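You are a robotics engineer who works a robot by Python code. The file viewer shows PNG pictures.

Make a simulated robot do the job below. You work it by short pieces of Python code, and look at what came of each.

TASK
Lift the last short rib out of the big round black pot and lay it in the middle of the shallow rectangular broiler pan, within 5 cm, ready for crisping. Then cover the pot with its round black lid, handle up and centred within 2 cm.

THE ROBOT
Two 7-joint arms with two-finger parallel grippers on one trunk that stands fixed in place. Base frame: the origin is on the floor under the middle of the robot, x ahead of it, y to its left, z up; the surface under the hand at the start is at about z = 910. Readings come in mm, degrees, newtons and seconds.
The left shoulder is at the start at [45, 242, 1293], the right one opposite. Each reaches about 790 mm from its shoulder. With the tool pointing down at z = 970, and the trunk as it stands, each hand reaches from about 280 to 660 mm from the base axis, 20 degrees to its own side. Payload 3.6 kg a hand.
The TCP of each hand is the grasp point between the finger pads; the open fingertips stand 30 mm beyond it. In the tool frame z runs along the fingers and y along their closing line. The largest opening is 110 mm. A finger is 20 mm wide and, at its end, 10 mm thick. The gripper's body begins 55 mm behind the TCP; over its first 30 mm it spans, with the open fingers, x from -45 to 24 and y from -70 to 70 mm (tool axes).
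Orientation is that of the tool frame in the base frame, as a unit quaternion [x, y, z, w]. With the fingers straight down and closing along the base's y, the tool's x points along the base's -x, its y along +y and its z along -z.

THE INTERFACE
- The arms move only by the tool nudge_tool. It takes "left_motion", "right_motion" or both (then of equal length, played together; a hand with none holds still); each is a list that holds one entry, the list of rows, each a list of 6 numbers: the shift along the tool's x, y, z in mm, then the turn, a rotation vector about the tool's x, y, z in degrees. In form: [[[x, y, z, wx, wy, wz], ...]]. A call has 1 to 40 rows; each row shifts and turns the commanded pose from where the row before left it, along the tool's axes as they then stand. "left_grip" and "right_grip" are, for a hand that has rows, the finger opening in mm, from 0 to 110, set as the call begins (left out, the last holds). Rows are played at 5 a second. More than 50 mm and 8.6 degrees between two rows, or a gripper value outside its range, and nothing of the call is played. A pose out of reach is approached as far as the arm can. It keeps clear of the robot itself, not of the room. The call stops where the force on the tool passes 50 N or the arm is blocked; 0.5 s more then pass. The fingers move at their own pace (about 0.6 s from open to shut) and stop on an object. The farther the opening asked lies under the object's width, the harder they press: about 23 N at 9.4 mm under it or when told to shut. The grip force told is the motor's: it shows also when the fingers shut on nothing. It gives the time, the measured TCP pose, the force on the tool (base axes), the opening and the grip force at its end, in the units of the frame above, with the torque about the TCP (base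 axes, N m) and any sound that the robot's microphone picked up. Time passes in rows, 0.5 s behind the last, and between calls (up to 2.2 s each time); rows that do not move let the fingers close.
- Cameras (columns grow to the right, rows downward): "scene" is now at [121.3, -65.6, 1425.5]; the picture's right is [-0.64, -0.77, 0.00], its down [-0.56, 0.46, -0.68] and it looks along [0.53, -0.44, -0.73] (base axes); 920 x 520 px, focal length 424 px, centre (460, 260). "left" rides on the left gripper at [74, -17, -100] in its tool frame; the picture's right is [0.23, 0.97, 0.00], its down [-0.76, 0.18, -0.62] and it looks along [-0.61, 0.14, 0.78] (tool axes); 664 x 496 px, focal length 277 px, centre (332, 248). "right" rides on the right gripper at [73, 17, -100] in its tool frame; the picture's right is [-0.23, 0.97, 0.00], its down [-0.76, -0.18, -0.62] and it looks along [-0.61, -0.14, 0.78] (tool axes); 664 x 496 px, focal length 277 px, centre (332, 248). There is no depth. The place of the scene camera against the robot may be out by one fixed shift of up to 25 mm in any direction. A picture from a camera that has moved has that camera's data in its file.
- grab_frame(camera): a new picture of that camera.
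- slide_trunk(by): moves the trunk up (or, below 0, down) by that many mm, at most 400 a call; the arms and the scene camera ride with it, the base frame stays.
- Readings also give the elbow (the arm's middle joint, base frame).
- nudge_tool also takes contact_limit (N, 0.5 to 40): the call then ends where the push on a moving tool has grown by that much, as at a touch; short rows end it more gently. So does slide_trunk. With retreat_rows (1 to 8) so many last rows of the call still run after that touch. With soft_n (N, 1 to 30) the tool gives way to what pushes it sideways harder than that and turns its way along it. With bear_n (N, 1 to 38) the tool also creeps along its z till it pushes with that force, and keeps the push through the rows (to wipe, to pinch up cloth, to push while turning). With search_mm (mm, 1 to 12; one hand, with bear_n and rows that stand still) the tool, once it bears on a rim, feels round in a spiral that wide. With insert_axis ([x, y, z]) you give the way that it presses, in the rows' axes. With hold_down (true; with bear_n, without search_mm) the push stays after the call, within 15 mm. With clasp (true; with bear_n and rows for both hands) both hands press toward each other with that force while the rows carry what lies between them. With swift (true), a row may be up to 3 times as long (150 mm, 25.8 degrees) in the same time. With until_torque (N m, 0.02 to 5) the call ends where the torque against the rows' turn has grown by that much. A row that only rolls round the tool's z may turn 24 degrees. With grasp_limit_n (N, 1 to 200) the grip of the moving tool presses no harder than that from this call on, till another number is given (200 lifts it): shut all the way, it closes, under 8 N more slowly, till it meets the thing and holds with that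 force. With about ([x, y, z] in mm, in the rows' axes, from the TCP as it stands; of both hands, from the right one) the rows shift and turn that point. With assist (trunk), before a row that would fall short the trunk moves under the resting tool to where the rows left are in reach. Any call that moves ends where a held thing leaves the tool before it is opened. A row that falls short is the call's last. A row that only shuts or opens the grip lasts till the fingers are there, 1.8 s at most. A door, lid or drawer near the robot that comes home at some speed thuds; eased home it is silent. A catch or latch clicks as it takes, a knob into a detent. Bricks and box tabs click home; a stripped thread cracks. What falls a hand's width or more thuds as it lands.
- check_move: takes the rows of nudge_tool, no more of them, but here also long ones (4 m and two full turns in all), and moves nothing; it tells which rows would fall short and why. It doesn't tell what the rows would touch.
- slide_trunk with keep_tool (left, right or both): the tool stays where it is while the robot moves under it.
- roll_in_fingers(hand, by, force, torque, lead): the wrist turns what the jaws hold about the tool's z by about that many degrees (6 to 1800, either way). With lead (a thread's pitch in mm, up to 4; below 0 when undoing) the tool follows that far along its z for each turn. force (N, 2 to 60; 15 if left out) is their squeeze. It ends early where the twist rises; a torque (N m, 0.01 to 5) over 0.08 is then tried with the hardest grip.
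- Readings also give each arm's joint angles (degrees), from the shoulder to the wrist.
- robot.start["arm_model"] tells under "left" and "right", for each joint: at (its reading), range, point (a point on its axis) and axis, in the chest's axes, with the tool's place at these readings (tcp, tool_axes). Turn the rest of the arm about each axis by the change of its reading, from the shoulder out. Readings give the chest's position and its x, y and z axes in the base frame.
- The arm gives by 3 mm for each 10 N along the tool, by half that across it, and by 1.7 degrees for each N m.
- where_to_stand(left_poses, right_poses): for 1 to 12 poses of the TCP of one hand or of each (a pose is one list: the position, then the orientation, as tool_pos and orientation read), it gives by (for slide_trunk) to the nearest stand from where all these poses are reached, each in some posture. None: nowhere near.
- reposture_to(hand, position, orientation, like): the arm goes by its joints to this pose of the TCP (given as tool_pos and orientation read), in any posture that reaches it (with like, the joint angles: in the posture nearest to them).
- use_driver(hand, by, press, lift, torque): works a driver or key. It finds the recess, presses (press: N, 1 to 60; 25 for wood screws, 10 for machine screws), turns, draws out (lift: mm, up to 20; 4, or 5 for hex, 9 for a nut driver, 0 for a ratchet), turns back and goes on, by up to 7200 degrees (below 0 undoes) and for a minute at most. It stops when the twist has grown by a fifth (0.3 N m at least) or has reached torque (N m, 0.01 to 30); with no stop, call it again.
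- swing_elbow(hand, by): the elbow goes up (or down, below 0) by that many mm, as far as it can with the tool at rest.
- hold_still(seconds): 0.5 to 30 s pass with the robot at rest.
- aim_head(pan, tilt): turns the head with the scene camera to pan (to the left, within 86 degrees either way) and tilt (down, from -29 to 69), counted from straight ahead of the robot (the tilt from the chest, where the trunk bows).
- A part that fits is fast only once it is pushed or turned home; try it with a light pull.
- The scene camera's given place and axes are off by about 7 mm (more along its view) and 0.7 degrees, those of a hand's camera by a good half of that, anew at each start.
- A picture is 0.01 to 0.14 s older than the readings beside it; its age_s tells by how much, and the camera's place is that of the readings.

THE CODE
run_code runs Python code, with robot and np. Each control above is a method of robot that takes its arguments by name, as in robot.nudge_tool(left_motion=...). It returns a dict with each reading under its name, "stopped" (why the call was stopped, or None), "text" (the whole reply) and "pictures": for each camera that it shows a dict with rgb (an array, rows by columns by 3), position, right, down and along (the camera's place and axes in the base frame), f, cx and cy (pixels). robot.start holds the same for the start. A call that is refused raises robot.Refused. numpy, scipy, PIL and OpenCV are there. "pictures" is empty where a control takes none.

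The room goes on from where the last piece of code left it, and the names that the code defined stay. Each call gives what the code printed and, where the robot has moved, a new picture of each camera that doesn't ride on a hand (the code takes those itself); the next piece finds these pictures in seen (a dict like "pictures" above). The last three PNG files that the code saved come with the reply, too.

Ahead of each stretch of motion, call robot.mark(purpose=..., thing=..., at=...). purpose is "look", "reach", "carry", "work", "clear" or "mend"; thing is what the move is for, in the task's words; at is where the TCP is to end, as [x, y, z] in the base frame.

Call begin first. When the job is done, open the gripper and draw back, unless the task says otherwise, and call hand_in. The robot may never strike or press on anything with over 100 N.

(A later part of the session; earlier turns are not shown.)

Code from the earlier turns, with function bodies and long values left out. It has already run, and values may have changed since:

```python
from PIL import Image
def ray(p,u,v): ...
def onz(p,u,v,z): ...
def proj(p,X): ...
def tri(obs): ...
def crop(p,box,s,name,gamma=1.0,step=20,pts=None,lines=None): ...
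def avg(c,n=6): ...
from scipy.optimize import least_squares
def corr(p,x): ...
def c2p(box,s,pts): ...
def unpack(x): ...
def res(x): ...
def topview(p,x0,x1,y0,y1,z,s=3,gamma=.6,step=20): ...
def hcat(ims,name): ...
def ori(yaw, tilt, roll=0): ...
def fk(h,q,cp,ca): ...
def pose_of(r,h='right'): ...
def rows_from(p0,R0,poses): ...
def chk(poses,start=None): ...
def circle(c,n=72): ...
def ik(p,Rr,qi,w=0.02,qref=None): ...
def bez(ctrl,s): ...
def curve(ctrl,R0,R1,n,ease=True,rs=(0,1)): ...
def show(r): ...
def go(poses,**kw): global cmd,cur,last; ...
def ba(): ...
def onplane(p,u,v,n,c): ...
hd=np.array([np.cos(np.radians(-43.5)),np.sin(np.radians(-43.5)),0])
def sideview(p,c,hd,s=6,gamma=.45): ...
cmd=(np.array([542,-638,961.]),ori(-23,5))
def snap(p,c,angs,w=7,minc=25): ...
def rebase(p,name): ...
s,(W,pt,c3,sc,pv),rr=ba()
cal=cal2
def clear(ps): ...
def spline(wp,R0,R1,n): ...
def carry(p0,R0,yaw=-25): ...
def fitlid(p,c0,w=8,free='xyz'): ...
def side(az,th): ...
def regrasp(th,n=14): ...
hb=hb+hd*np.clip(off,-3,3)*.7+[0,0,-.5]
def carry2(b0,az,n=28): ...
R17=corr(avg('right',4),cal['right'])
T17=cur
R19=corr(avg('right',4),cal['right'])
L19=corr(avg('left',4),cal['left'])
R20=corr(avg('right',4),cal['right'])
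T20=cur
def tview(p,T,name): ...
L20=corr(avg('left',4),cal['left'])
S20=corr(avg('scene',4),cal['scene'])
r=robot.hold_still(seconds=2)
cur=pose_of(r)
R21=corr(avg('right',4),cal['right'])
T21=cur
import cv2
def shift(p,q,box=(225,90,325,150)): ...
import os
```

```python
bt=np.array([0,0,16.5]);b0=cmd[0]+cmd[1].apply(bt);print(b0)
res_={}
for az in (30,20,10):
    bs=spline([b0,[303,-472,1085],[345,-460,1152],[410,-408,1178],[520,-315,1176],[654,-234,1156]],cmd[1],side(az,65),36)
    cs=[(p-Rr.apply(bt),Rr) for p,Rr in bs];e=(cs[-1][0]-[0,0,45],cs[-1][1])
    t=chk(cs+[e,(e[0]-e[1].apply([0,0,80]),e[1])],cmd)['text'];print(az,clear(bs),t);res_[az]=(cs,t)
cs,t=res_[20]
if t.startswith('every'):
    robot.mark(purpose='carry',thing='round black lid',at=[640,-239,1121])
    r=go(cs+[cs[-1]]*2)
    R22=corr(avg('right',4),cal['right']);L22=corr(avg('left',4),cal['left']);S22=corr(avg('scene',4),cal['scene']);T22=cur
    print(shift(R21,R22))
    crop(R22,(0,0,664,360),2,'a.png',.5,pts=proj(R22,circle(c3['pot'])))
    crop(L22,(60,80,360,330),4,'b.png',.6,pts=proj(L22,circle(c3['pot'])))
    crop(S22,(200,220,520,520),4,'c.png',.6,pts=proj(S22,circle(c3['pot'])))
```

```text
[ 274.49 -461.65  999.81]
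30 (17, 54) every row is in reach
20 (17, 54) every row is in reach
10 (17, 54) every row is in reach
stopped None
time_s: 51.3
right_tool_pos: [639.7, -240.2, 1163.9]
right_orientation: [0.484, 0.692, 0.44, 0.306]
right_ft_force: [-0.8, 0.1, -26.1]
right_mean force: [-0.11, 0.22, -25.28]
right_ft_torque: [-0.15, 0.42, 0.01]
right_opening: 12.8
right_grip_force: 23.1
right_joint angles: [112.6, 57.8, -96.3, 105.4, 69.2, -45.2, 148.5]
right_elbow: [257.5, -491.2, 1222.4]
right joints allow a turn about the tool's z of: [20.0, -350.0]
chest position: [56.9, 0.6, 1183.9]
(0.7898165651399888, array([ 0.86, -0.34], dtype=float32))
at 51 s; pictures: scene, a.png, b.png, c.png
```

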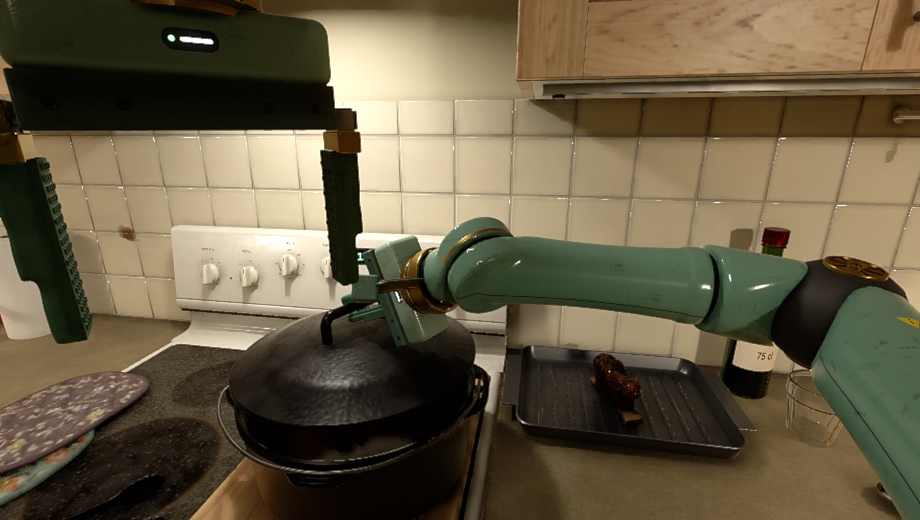

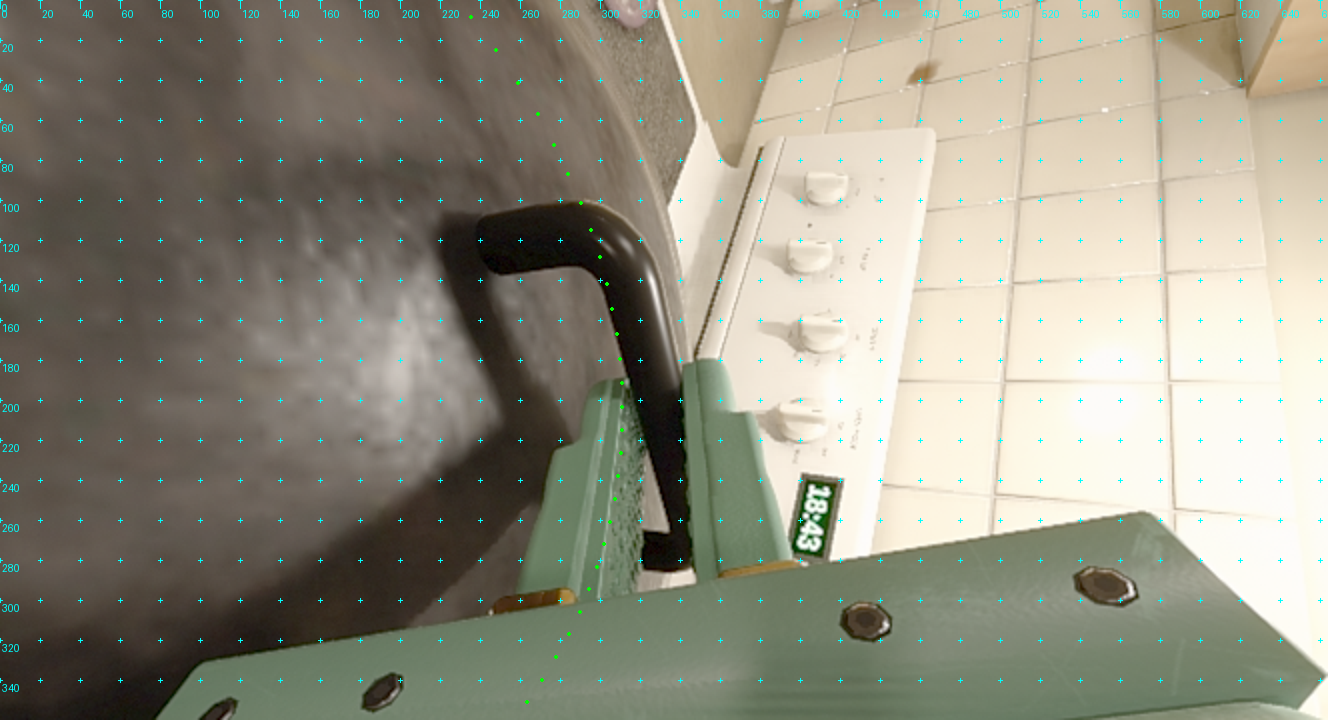

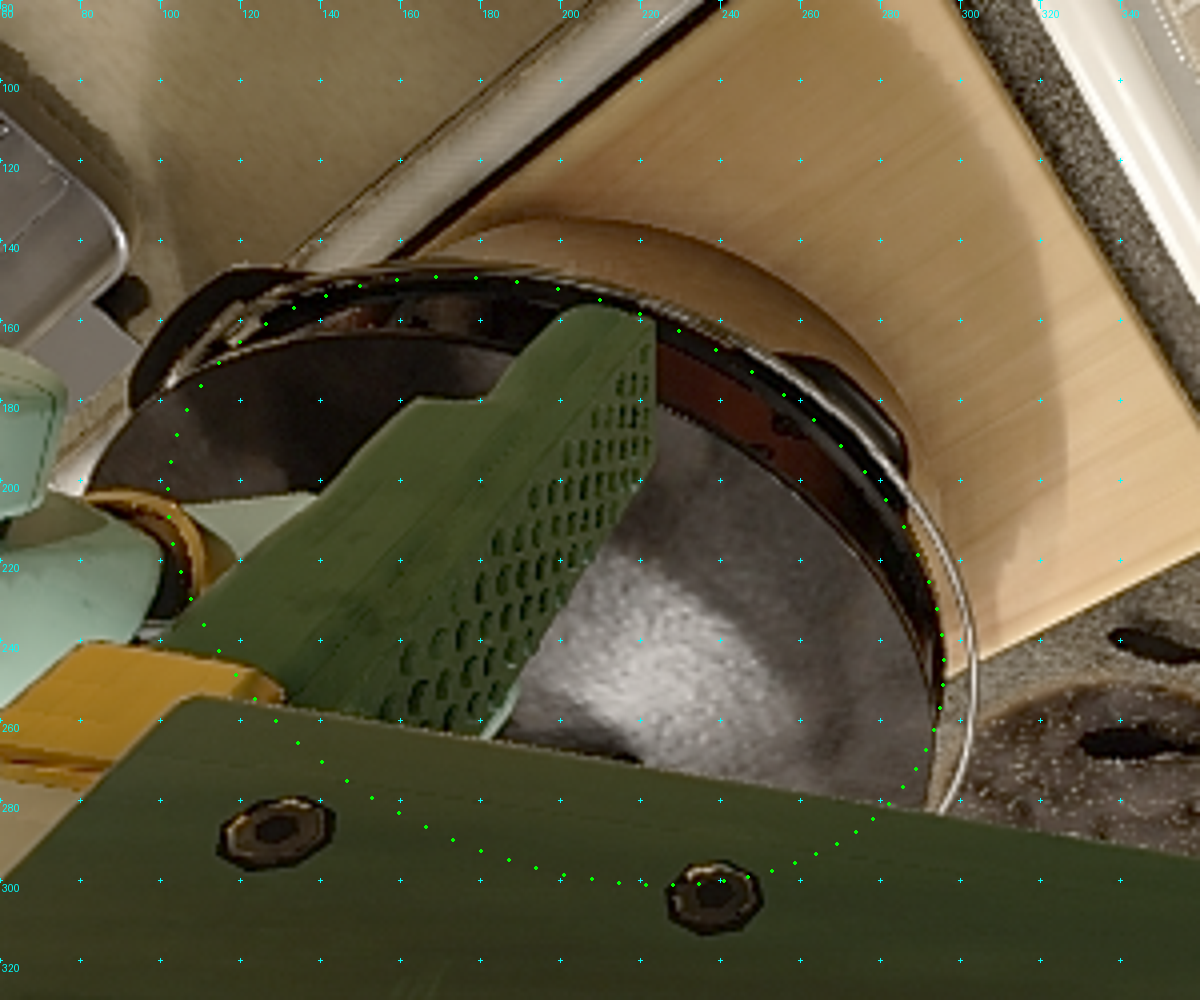

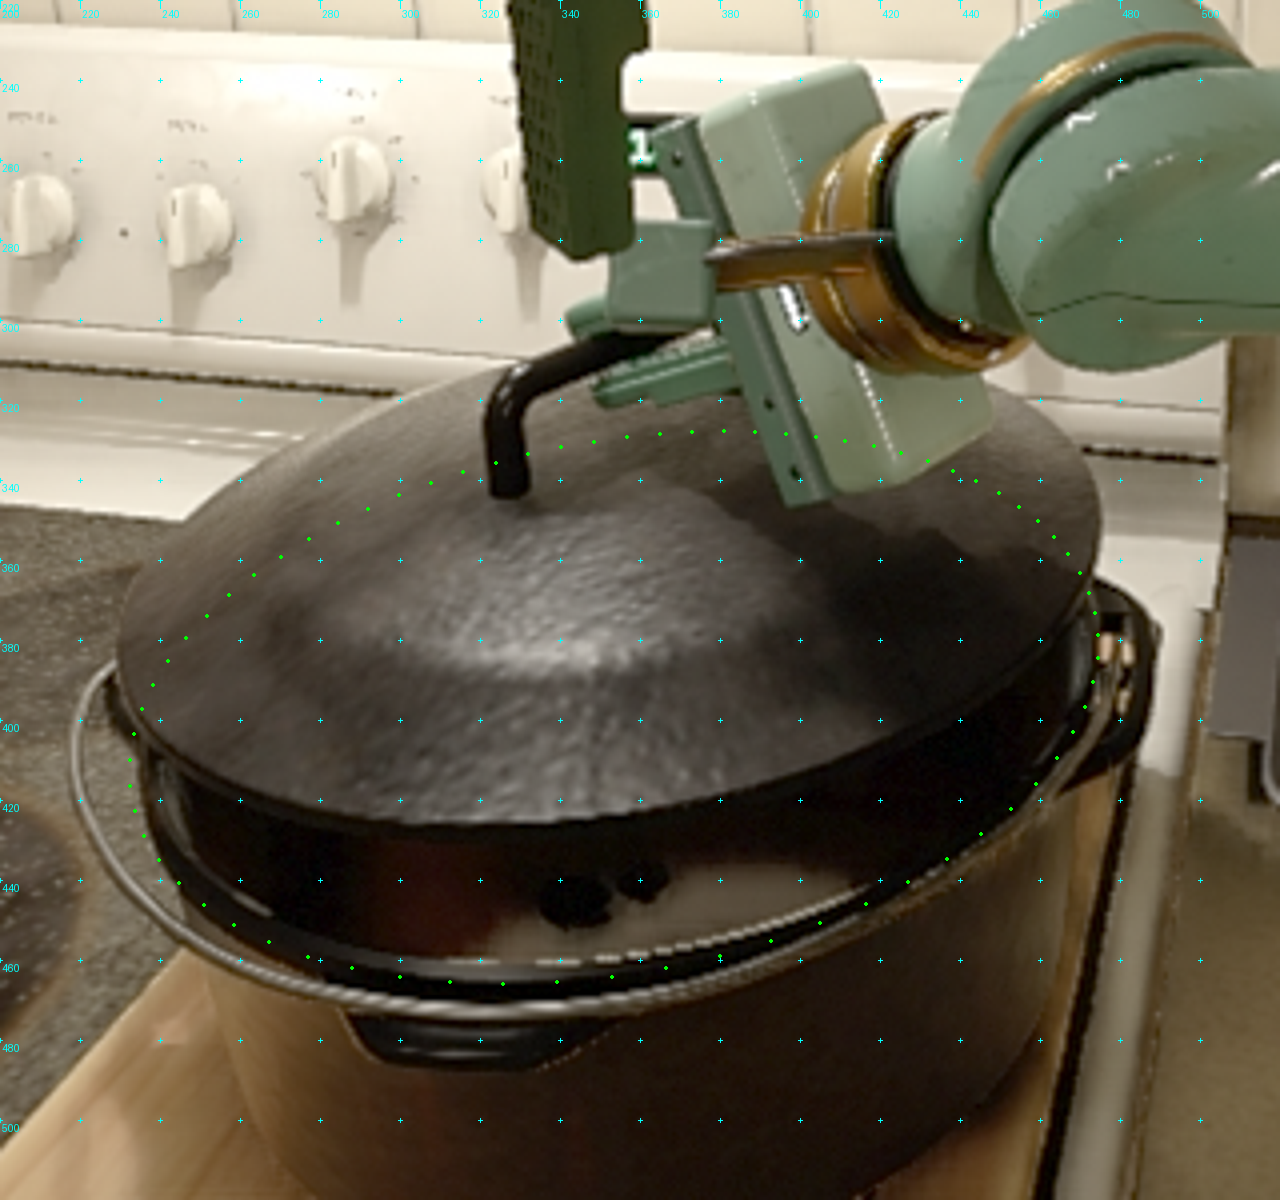

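```python
# re-register the scene camera (head turned) on the pot's rim and the pan's corners
eS=[q for q in snap(S20,c3['pot'],np.arange(0,360,4),6,30) if q[1]<378 and 255<q[0]<462]
near=c2p((200,220),4,[(137,790),(150,850),(200,908),(290,958),(400,982),(500,987),(620,980),(760,948),(880,900)])
def fS(x):
    a=dict(S20);a['position']=S20['position']+x;b=dict(S22);b['position']=S22['position']+x
    r=[np.linalg.norm(onz(a,u,v,c3['pot'][2])[:2]-c3['pot'][:2])-c3['pot'][3] for u,v in eS]
    r+=[np.linalg.norm(onz(b,u,v,c3['pot'][2])[:2]-c3['pot'][:2])-c3['pot'][3] for u,v in near]
    r+=list(proj(b,pt['tabLnear'])[0]-[502,403.5])
    X=T22[0]+T22[1].apply([[sc[0],y,sc[3]] for y in (sc[1],-sc[2],-sc[1])])
    r+=list((proj(b,X)-[(369.5,259.7),(392.2,320.7),(399,338)]).ravel())
    return np.r_[r,x/8]
s=least_squares(fS,np.zeros(3),loss='soft_l1');dS=s.x;print(dS,s.fun.round(1))
def sreg(p): q=dict(p);q['position']=p['position']+dS;return q
S22b=sreg(S22)
bar=T22[0]+T22[1].apply([0,0,17.5]);print('bar',bar)
c0=np.r_[bar-[0,0,65],152]
oS=c2p((200,220),4,[(150,548),(125,590),(116,640),(128,690),(1060,420),(1090,465),(1103,520),(1092,575),(1010,388),(230,797),(330,828),(450,838),(600,829),(750,796),(880,745),(1000,675)])
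oL=[q for q in snap(L22,c0,np.arange(0,360,4),4,20) if q[0]<115 and q[1]<200 or (q[0]>288 and 250<q[1]<278)]+c2p((60,80),4,[(280,342),(380,333),(480,345),(700,420),(800,492),(870,575)])
oR=c2p((0,0),2,[(555,0),(600,70),(640,140),(668,210),(684,280),(692,345)])
def fitc(obs,c0,pri=None):
    def f(x):
        n=np.array([x[3],x[4],1]);n/=np.linalg.norm(n);r=[]
        for p,uvs,w in obs:
            a=np.linspace(0,2*np.pi,1440);e1=np.cross([0,1,0],n);e1/=np.linalg.norm(e1);e2=np.cross(n,e1)
            r+=[(np.linalg.norm(onplane(p,u,v,n,n@x[:3])-x[:3])-c0[3])/w for u,v in uvs]
        if pri is not None:r+=list((x[:3]+65*n-pri)/1.5)
        return r
    s=least_squares(f,np.r_[c0[:3],0,0],loss='soft_l1');return s.x[:3],np.degrees(s.x[3:]),s.fun.round(1)
print(fitc([(S22b,oS,1.5),(L22,oL,1.5),(R22,oR,3)],c0,bar))
print(fitc([(S22b,oS,1.5),(L22,oL,1.5)],c0))
crop(S22b,(200,280,520,520),4,'c.png',.5,pts=proj(S22b,np.vstack([circle(c3['pot']),circle(c0)])))
crop(L22,(60,120,330,300),4,'b.png',.5,pts=proj(L22,np.vstack([circle(c3['pot']),circle(c0)])))
```

```text
[-0.56 -0.36  1.89] [ 1.4  1.4  1.3  0.4  0.4 -0.4 -0.4 -0.4 13.6  1.3  5.3  6.   2.1  1.7  1.9  1.4  2.7  2.2  0.2 -1.9 -3.  -2.3 -4.9 -5.1 -3.5 -4.5 -4.6 -4.7 -3.8
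 -2.  -3.   0.7  0.7  1.6  2.4 -2.  -0.4 -0.   0.5 -0.2 -0.7 -0.2 -0.4 -0.3 -0.   1.1 -3.2 -1.  -2.6 -1.4 -2.7 -1.2 -0.1 -0.   0.2]
bar [ 654.56 -234.73 1156.45]
(array([ 658.02, -235.93, 1092.33]), array([0.68, 1.35]), array([ 0. , -0.7, -1.9, -2.8,  0.6, -0.1,  0.4,  1. , -0.5, -0.6, -0. , -0.2, -0. , -0.2, -0.7, -0.1,  0.9,  0.9,  0.4,  1.5,  3.2,  2.1, -0.3,
       -0.7, -0.7, -0.8, -0. , -0. , -0.6,  0.4,  0.2, -1. , -3. , -2.3, -0.4,  1. ,  0.9,  0.4,  2.8,  0.2,  0.6]))
(array([ 657.67, -235.63, 1092.19]), array([0.97, 1.29]), array([ 0.2, -0.7, -2.1, -3. ,  0.8, -0.1,  0.4,  1.1, -0. , -0.7,  0. , -0. ,  0.2,  0.1, -0.4,  0.1,  0.7,  0.7,  0.2,  1.3,  2.9,  2. , -0.3,
       -0.7, -0.7, -0.8, -0.1, -0.1, -0.6,  0.4,  0.1, -1.2]))
at 51 s; pictures: c.png, b.png
```

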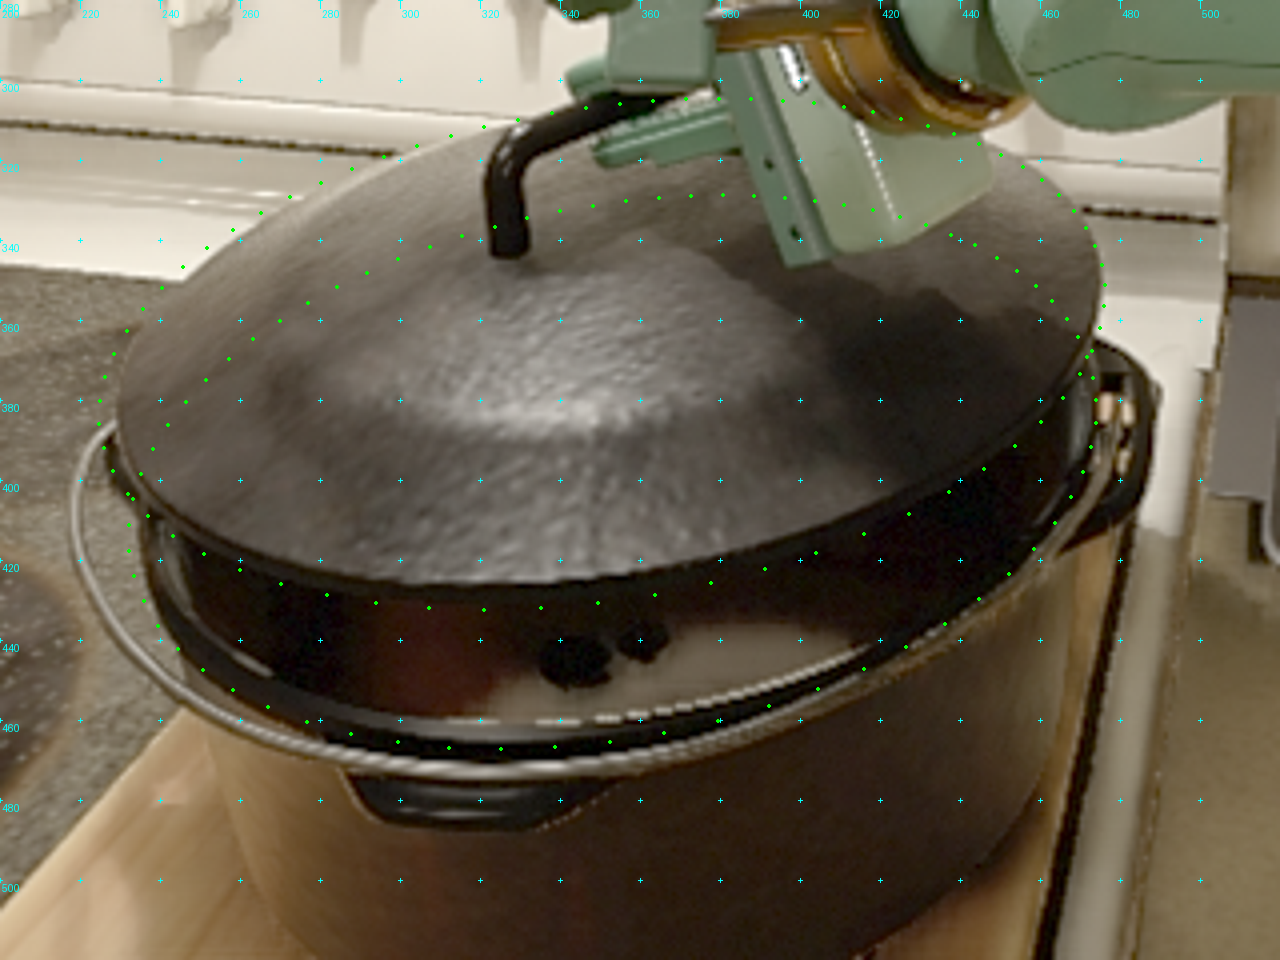

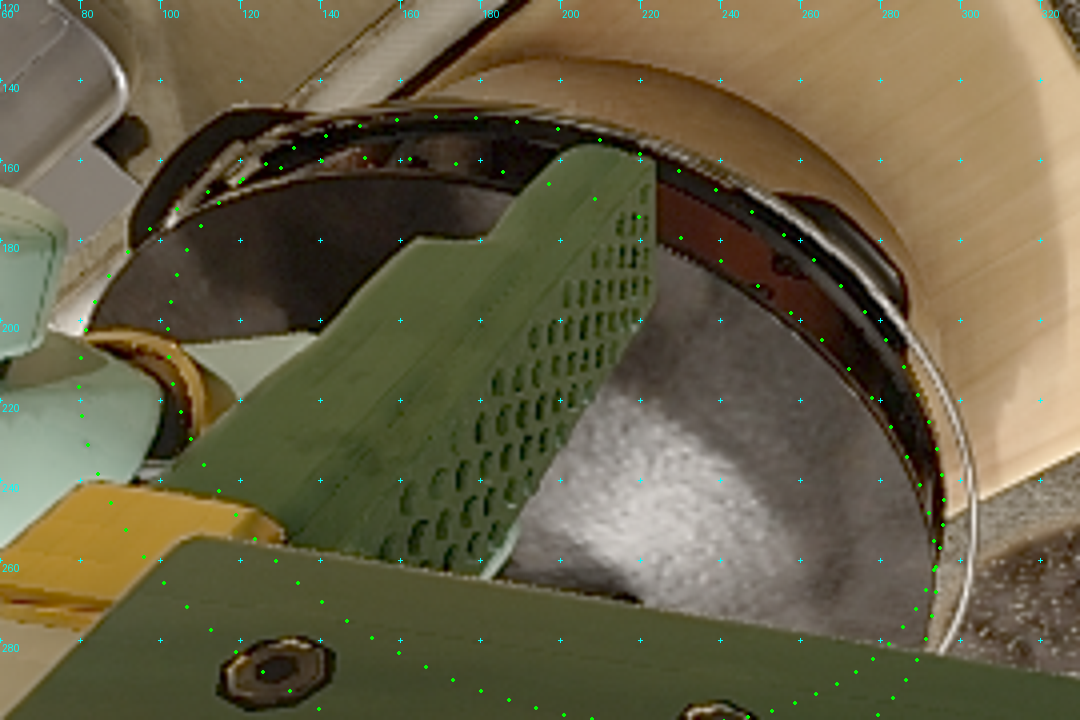

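```python
robot.mark(purpose='carry',thing='round black lid',at=[638,-239,1122])
p0=cmd[0].copy();Rc=cmd[1]
zs=list(np.arange(5,31,5.))+list(np.arange(32,56,1.5))
dn=[(p0+np.array([-1.5,.7,0])*min(1,z/20)-[0,0,z],Rc) for z in zs]
r=go(dn,contact_limit=20)
R23=corr(avg('right',4),cal['right']);L23=corr(avg('left',4),cal['left']);S23=sreg(corr(avg('scene',4),cal['scene']));T23=cur
crop(R23,(0,0,664,360),2,'a.png',.5,pts=proj(R23,circle(c3['pot'])))
crop(L23,(60,120,330,300),4,'b.png',.5,pts=proj(L23,circle(c3['pot'])))
crop(S23,(200,280,520,520),4,'c.png',.5,pts=proj(S23,circle(c3['pot'],36)))
print(T23[0]+T23[1].apply([0,0,17.5]))
```

```text
stopped stopped in row 19 (right hand): the force on the tool changed by as much as was asked; the commanded pose now lies on the row's line, as far along as the tool got
time_s: 55.6
right_tool_pos: [636.7, -240.1, 1125.9]
right_orientation: [0.485, 0.686, 0.446, 0.31]
right_ft_force: [1.5, -1.2, -19.3]
right_ft_torque: [0.08, 0.32, -0.03]
right_opening: 12.8
right_grip_force: 23.2
right_joint angles: [106.2, 58.8, -95.8, 107.3, 58.0, -42.4, 154.7]
right_elbow: [257.0, -491.4, 1206.0]
right joints allow a turn about the tool's z of: [20.0, -360.0]
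chest position: [55.6, -0.4, 1187.5]
stopped in row 19 (right hand): the force on the tool changed by as much as was asked; the commanded pose now lies on the row's line, as far along as the tool got
[ 651.7  -234.66 1118.72]
at 56 s; pictures: scene, a.png, b.png, c.png
```

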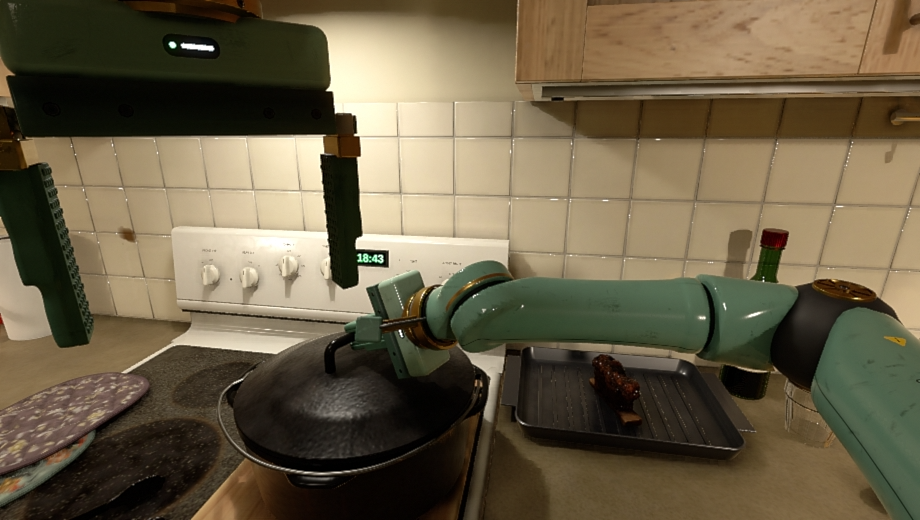

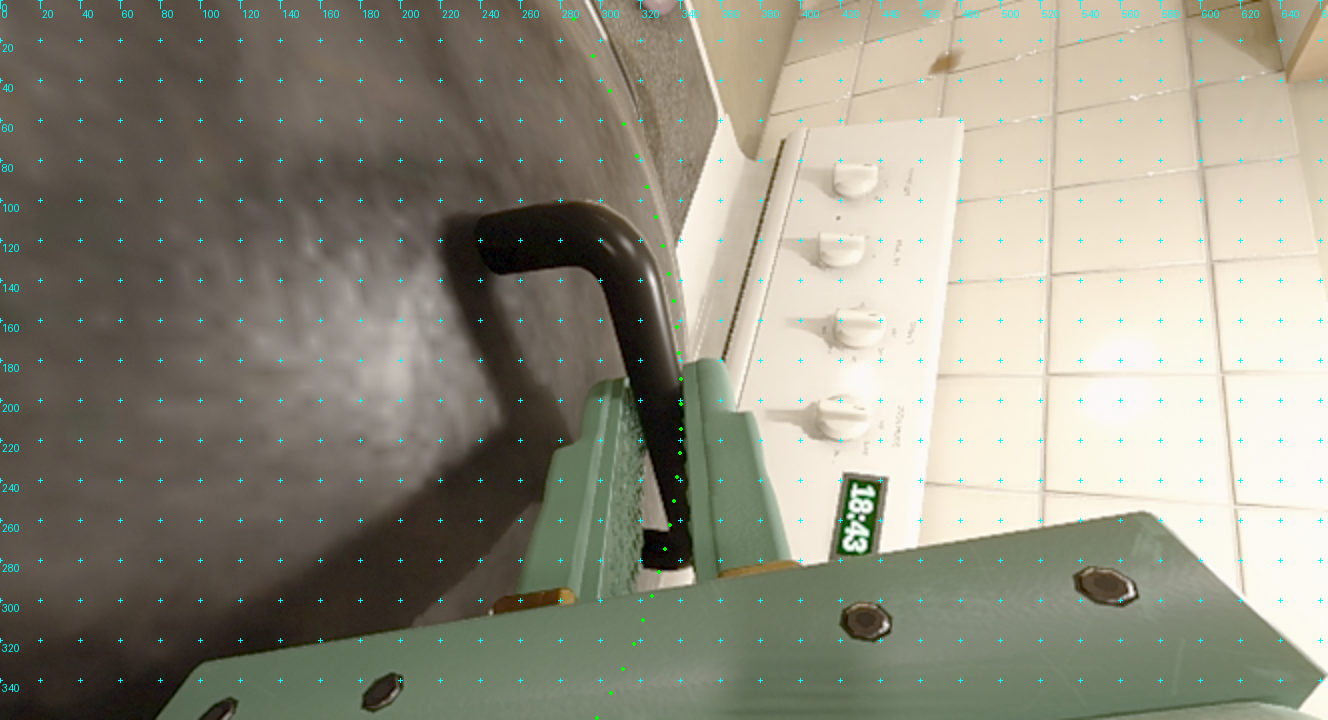

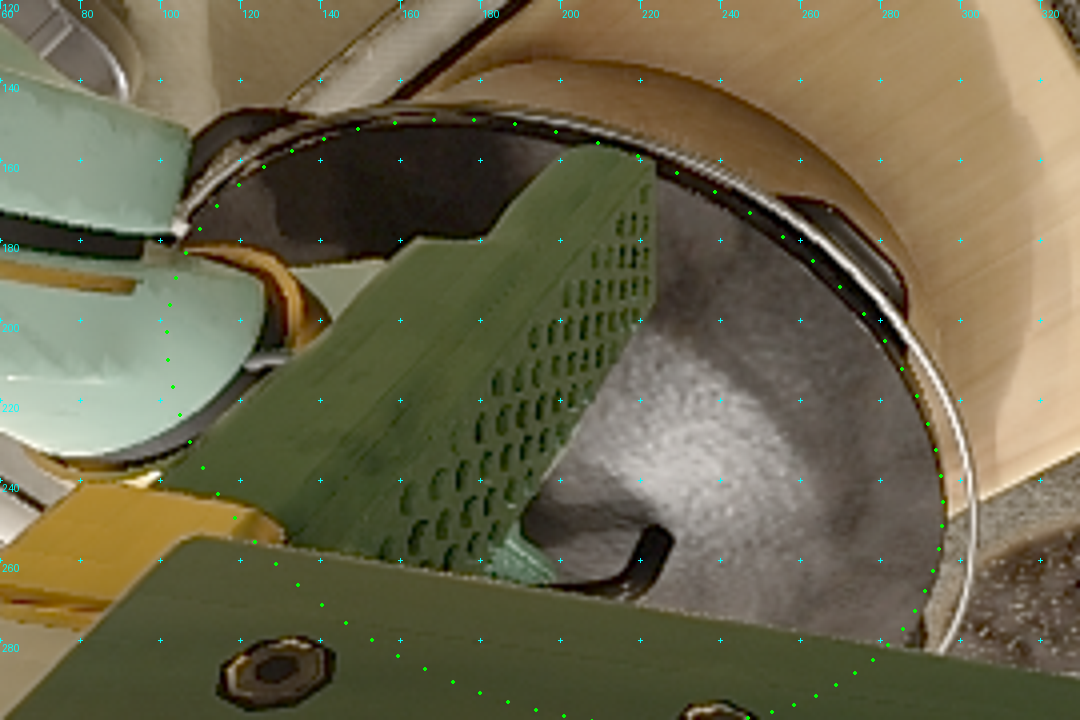

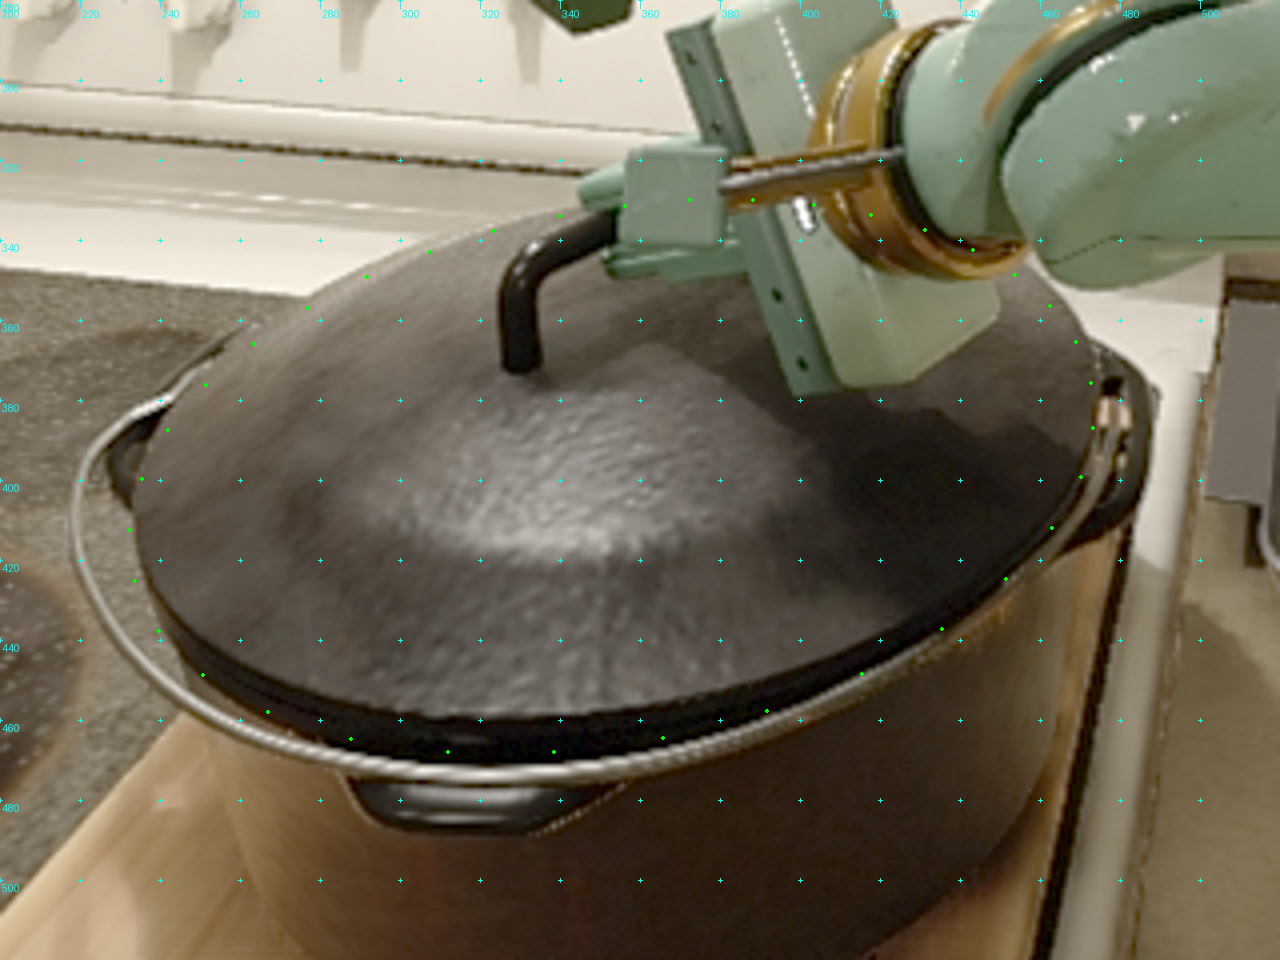

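```python
cmd=(cur[0].copy(),Rc)
dn=[(cmd[0]-[0,0,z],Rc) for z in (2,4,6,7.5,7.5,7.5)]
r=go(dn)
R24=corr(avg('right',4),cal['right']);L24=corr(avg('left',4),cal['left']);S24=sreg(corr(avg('scene',6),cal['scene']));T24=cur
crop(R24,(0,0,664,360),2,'a.png',.5,pts=proj(R24,circle(c3['pot'])))
crop(L24,(60,120,330,300),4,'b.png',.45)
crop(S24,(200,280,520,520),4,'c.png',.4)
print(T24[0]+T24[1].apply([0,0,17.5]))
```

```text
stopped None
time_s: 56.8
right_tool_pos: [636.5, -240.1, 1125.7]
right_orientation: [0.483, 0.685, 0.447, 0.313]
right_ft_force: [3.0, -3.5, -3.3]
right_mean force: [3.44, -3.3, -3.88]
right_ft_torque: [0.14, 0.12, -0.2]
right_opening: 12.8
right_grip_force: 22.7
right_joint angles: [105.5, 58.8, -95.4, 107.3, 56.8, -42.0, 155.0]
right_elbow: [258.1, -493.6, 1203.6]
right joints allow a turn about the tool's z of: [20.0, -360.0]
chest position: [54.2, -1.3, 1186.5]
[ 651.56 -234.68 1118.62]
at 57 s; pictures: scene, a.png, b.png, c.png
```

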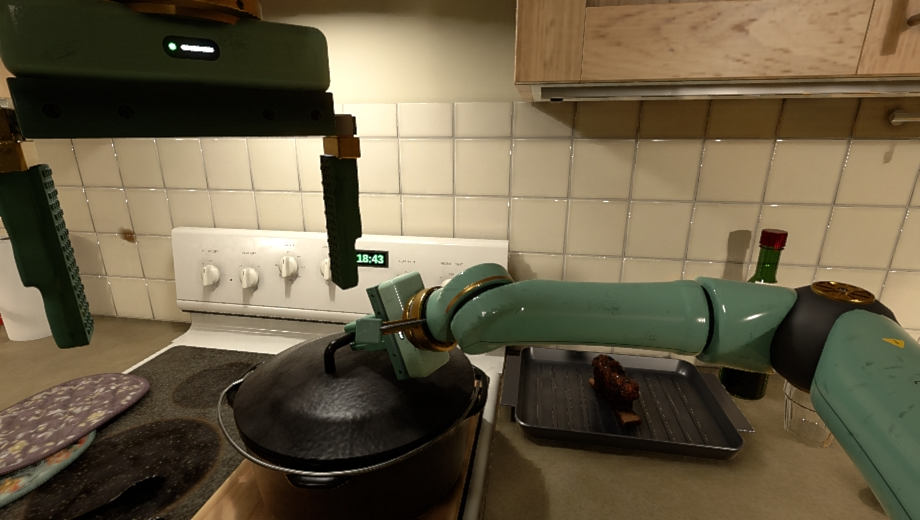

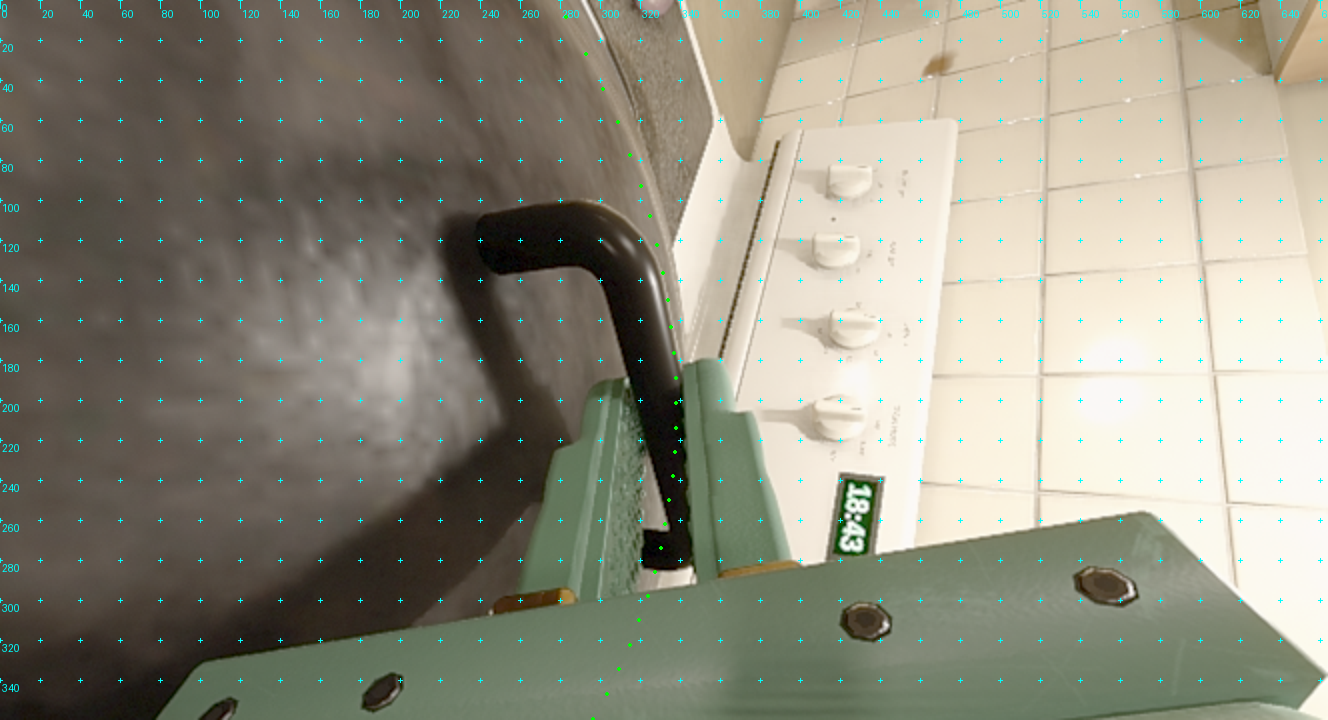

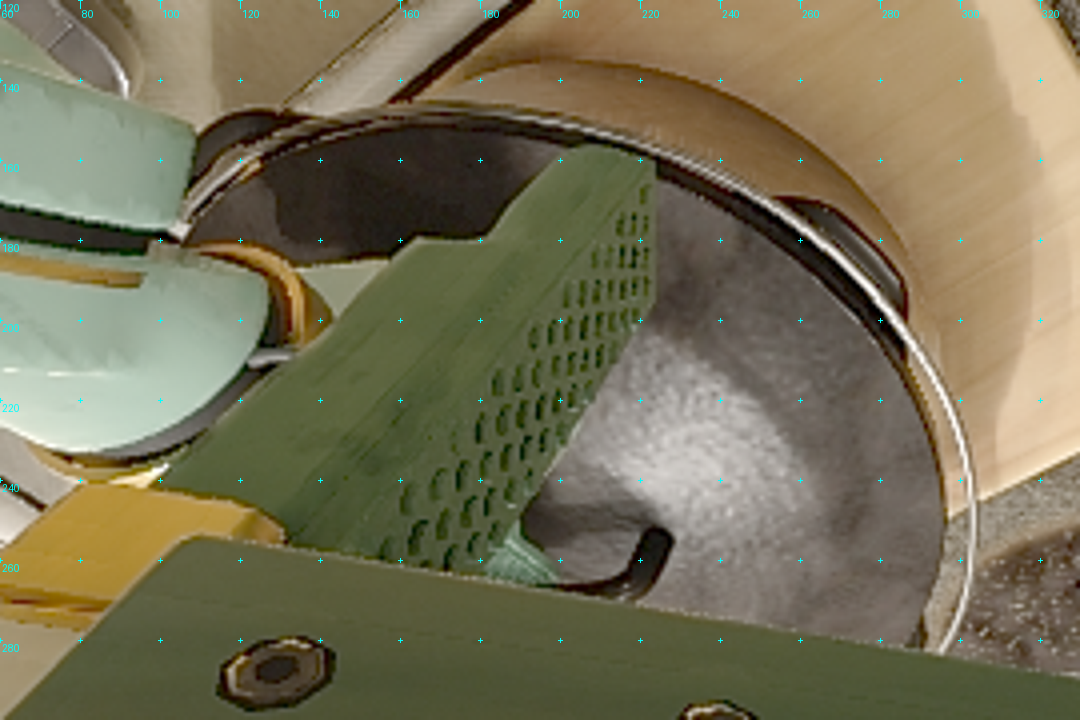

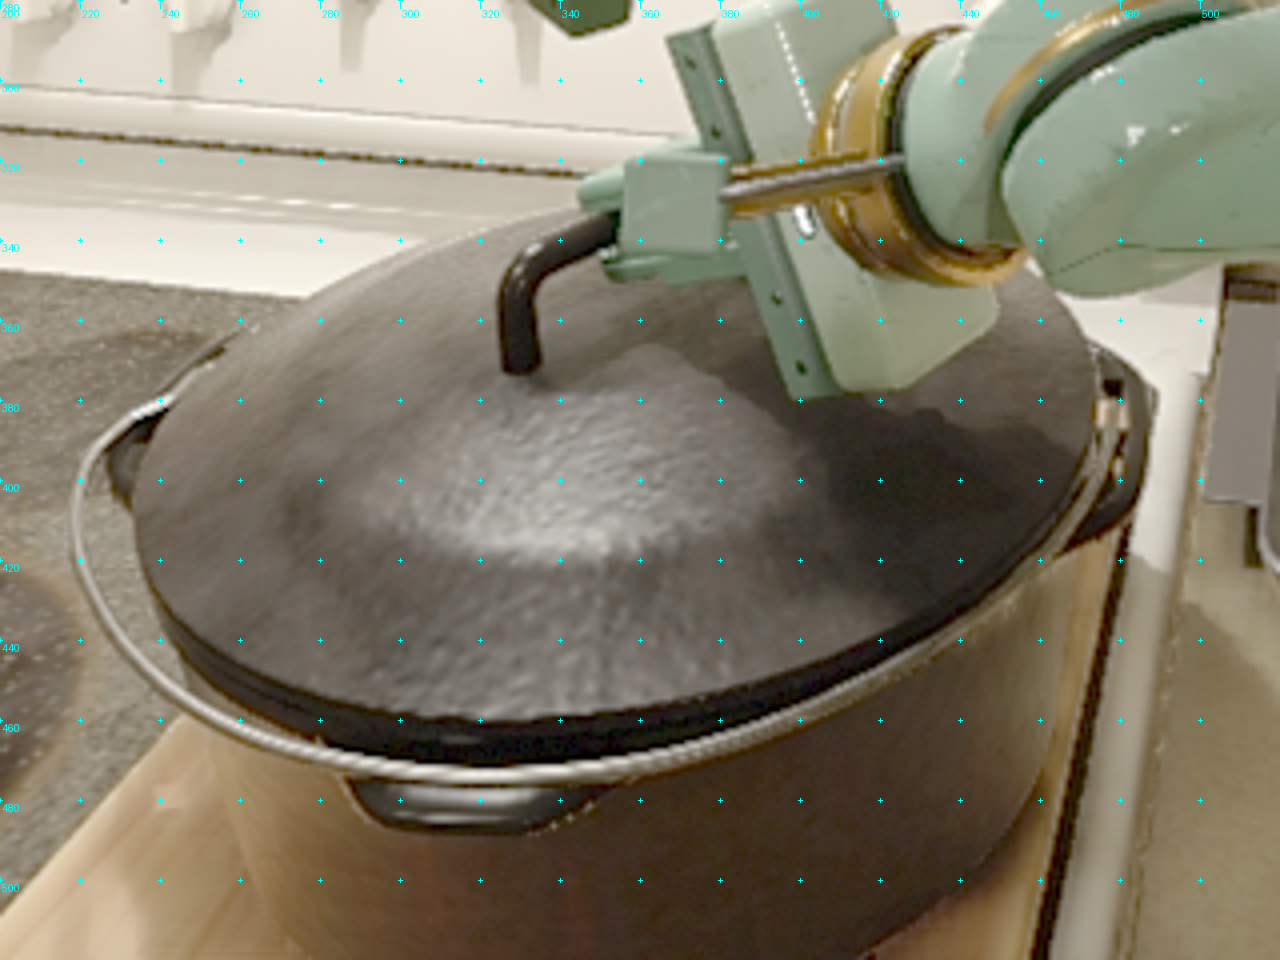

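```python
zt=Rc.apply([0,0,1]);pA=cmd[0]
out=spline([pA,pA-20*zt,pA-45*zt,[530,-300,1200]],Rc,Rc,11)
t=chk(out,cmd)['text'];print(t)
if t.startswith('every'):
    robot.mark(purpose='clear',thing='round black lid',at=[530,-300,1200])
    r=go([cmd,cmd],right_grip=24)
    if np.linalg.norm(r['right_ft_force'])<4 and r['right_opening']>20:
        r=go(out)
    R25=corr(avg('right',6),cal['right']);L25=corr(avg('left',6),cal['left']);S25=sreg(corr(avg('scene',6),cal['scene']))
    crop(R25,(0,0,664,360),2,'a.png',.45)
    crop(L25,(60,120,330,300),4,'b.png',.45)
    crop(S25,(200,280,760,520),3,'c.png',.45)
```

```text
every row is in reach
stopped None
time_s: 59.4
right_tool_pos: [636.3, -239.7, 1122.8]
right_orientation: [0.485, 0.691, 0.44, 0.307]
right_ft_force: [0.2, -1.1, 0.3]
right_mean force: [0.18, -0.01, -2.05]
right_ft_torque: [-0.03, 0.01, -0.01]
right_opening: 23.9
right_grip_force: 0.1
right_joint angles: [105.9, 58.6, -95.7, 106.6, 59.3, -42.2, 152.8]
right_elbow: [261.4, -493.1, 1203.9]
right joints allow a turn about the tool's z of: [20.0, -360.0]
chest position: [54.0, -0.1, 1186.4]
stopped None
time_s: 61.8
right_tool_pos: [531.7, -298.1, 1196.2]
right_orientation: [0.485, 0.69, 0.441, 0.306]
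right_ft_force: [-0.3, -0.8, -0.5]
right_ft_torque: [0.01, -0.02, 0.03]
right_opening: 23.9
right_grip_force: 0.0
right_joint angles: [115.9, 79.1, -89.8, 124.6, 81.8, -53.2, 142.4]
right_elbow: [158.5, -542.0, 1210.1]
right joints allow a turn about the tool's z of: [30.0, -310.0]
chest position: [53.9, -0.1, 1186.4]
at 62 s; pictures: scene, a.png, b.png, c.png
```

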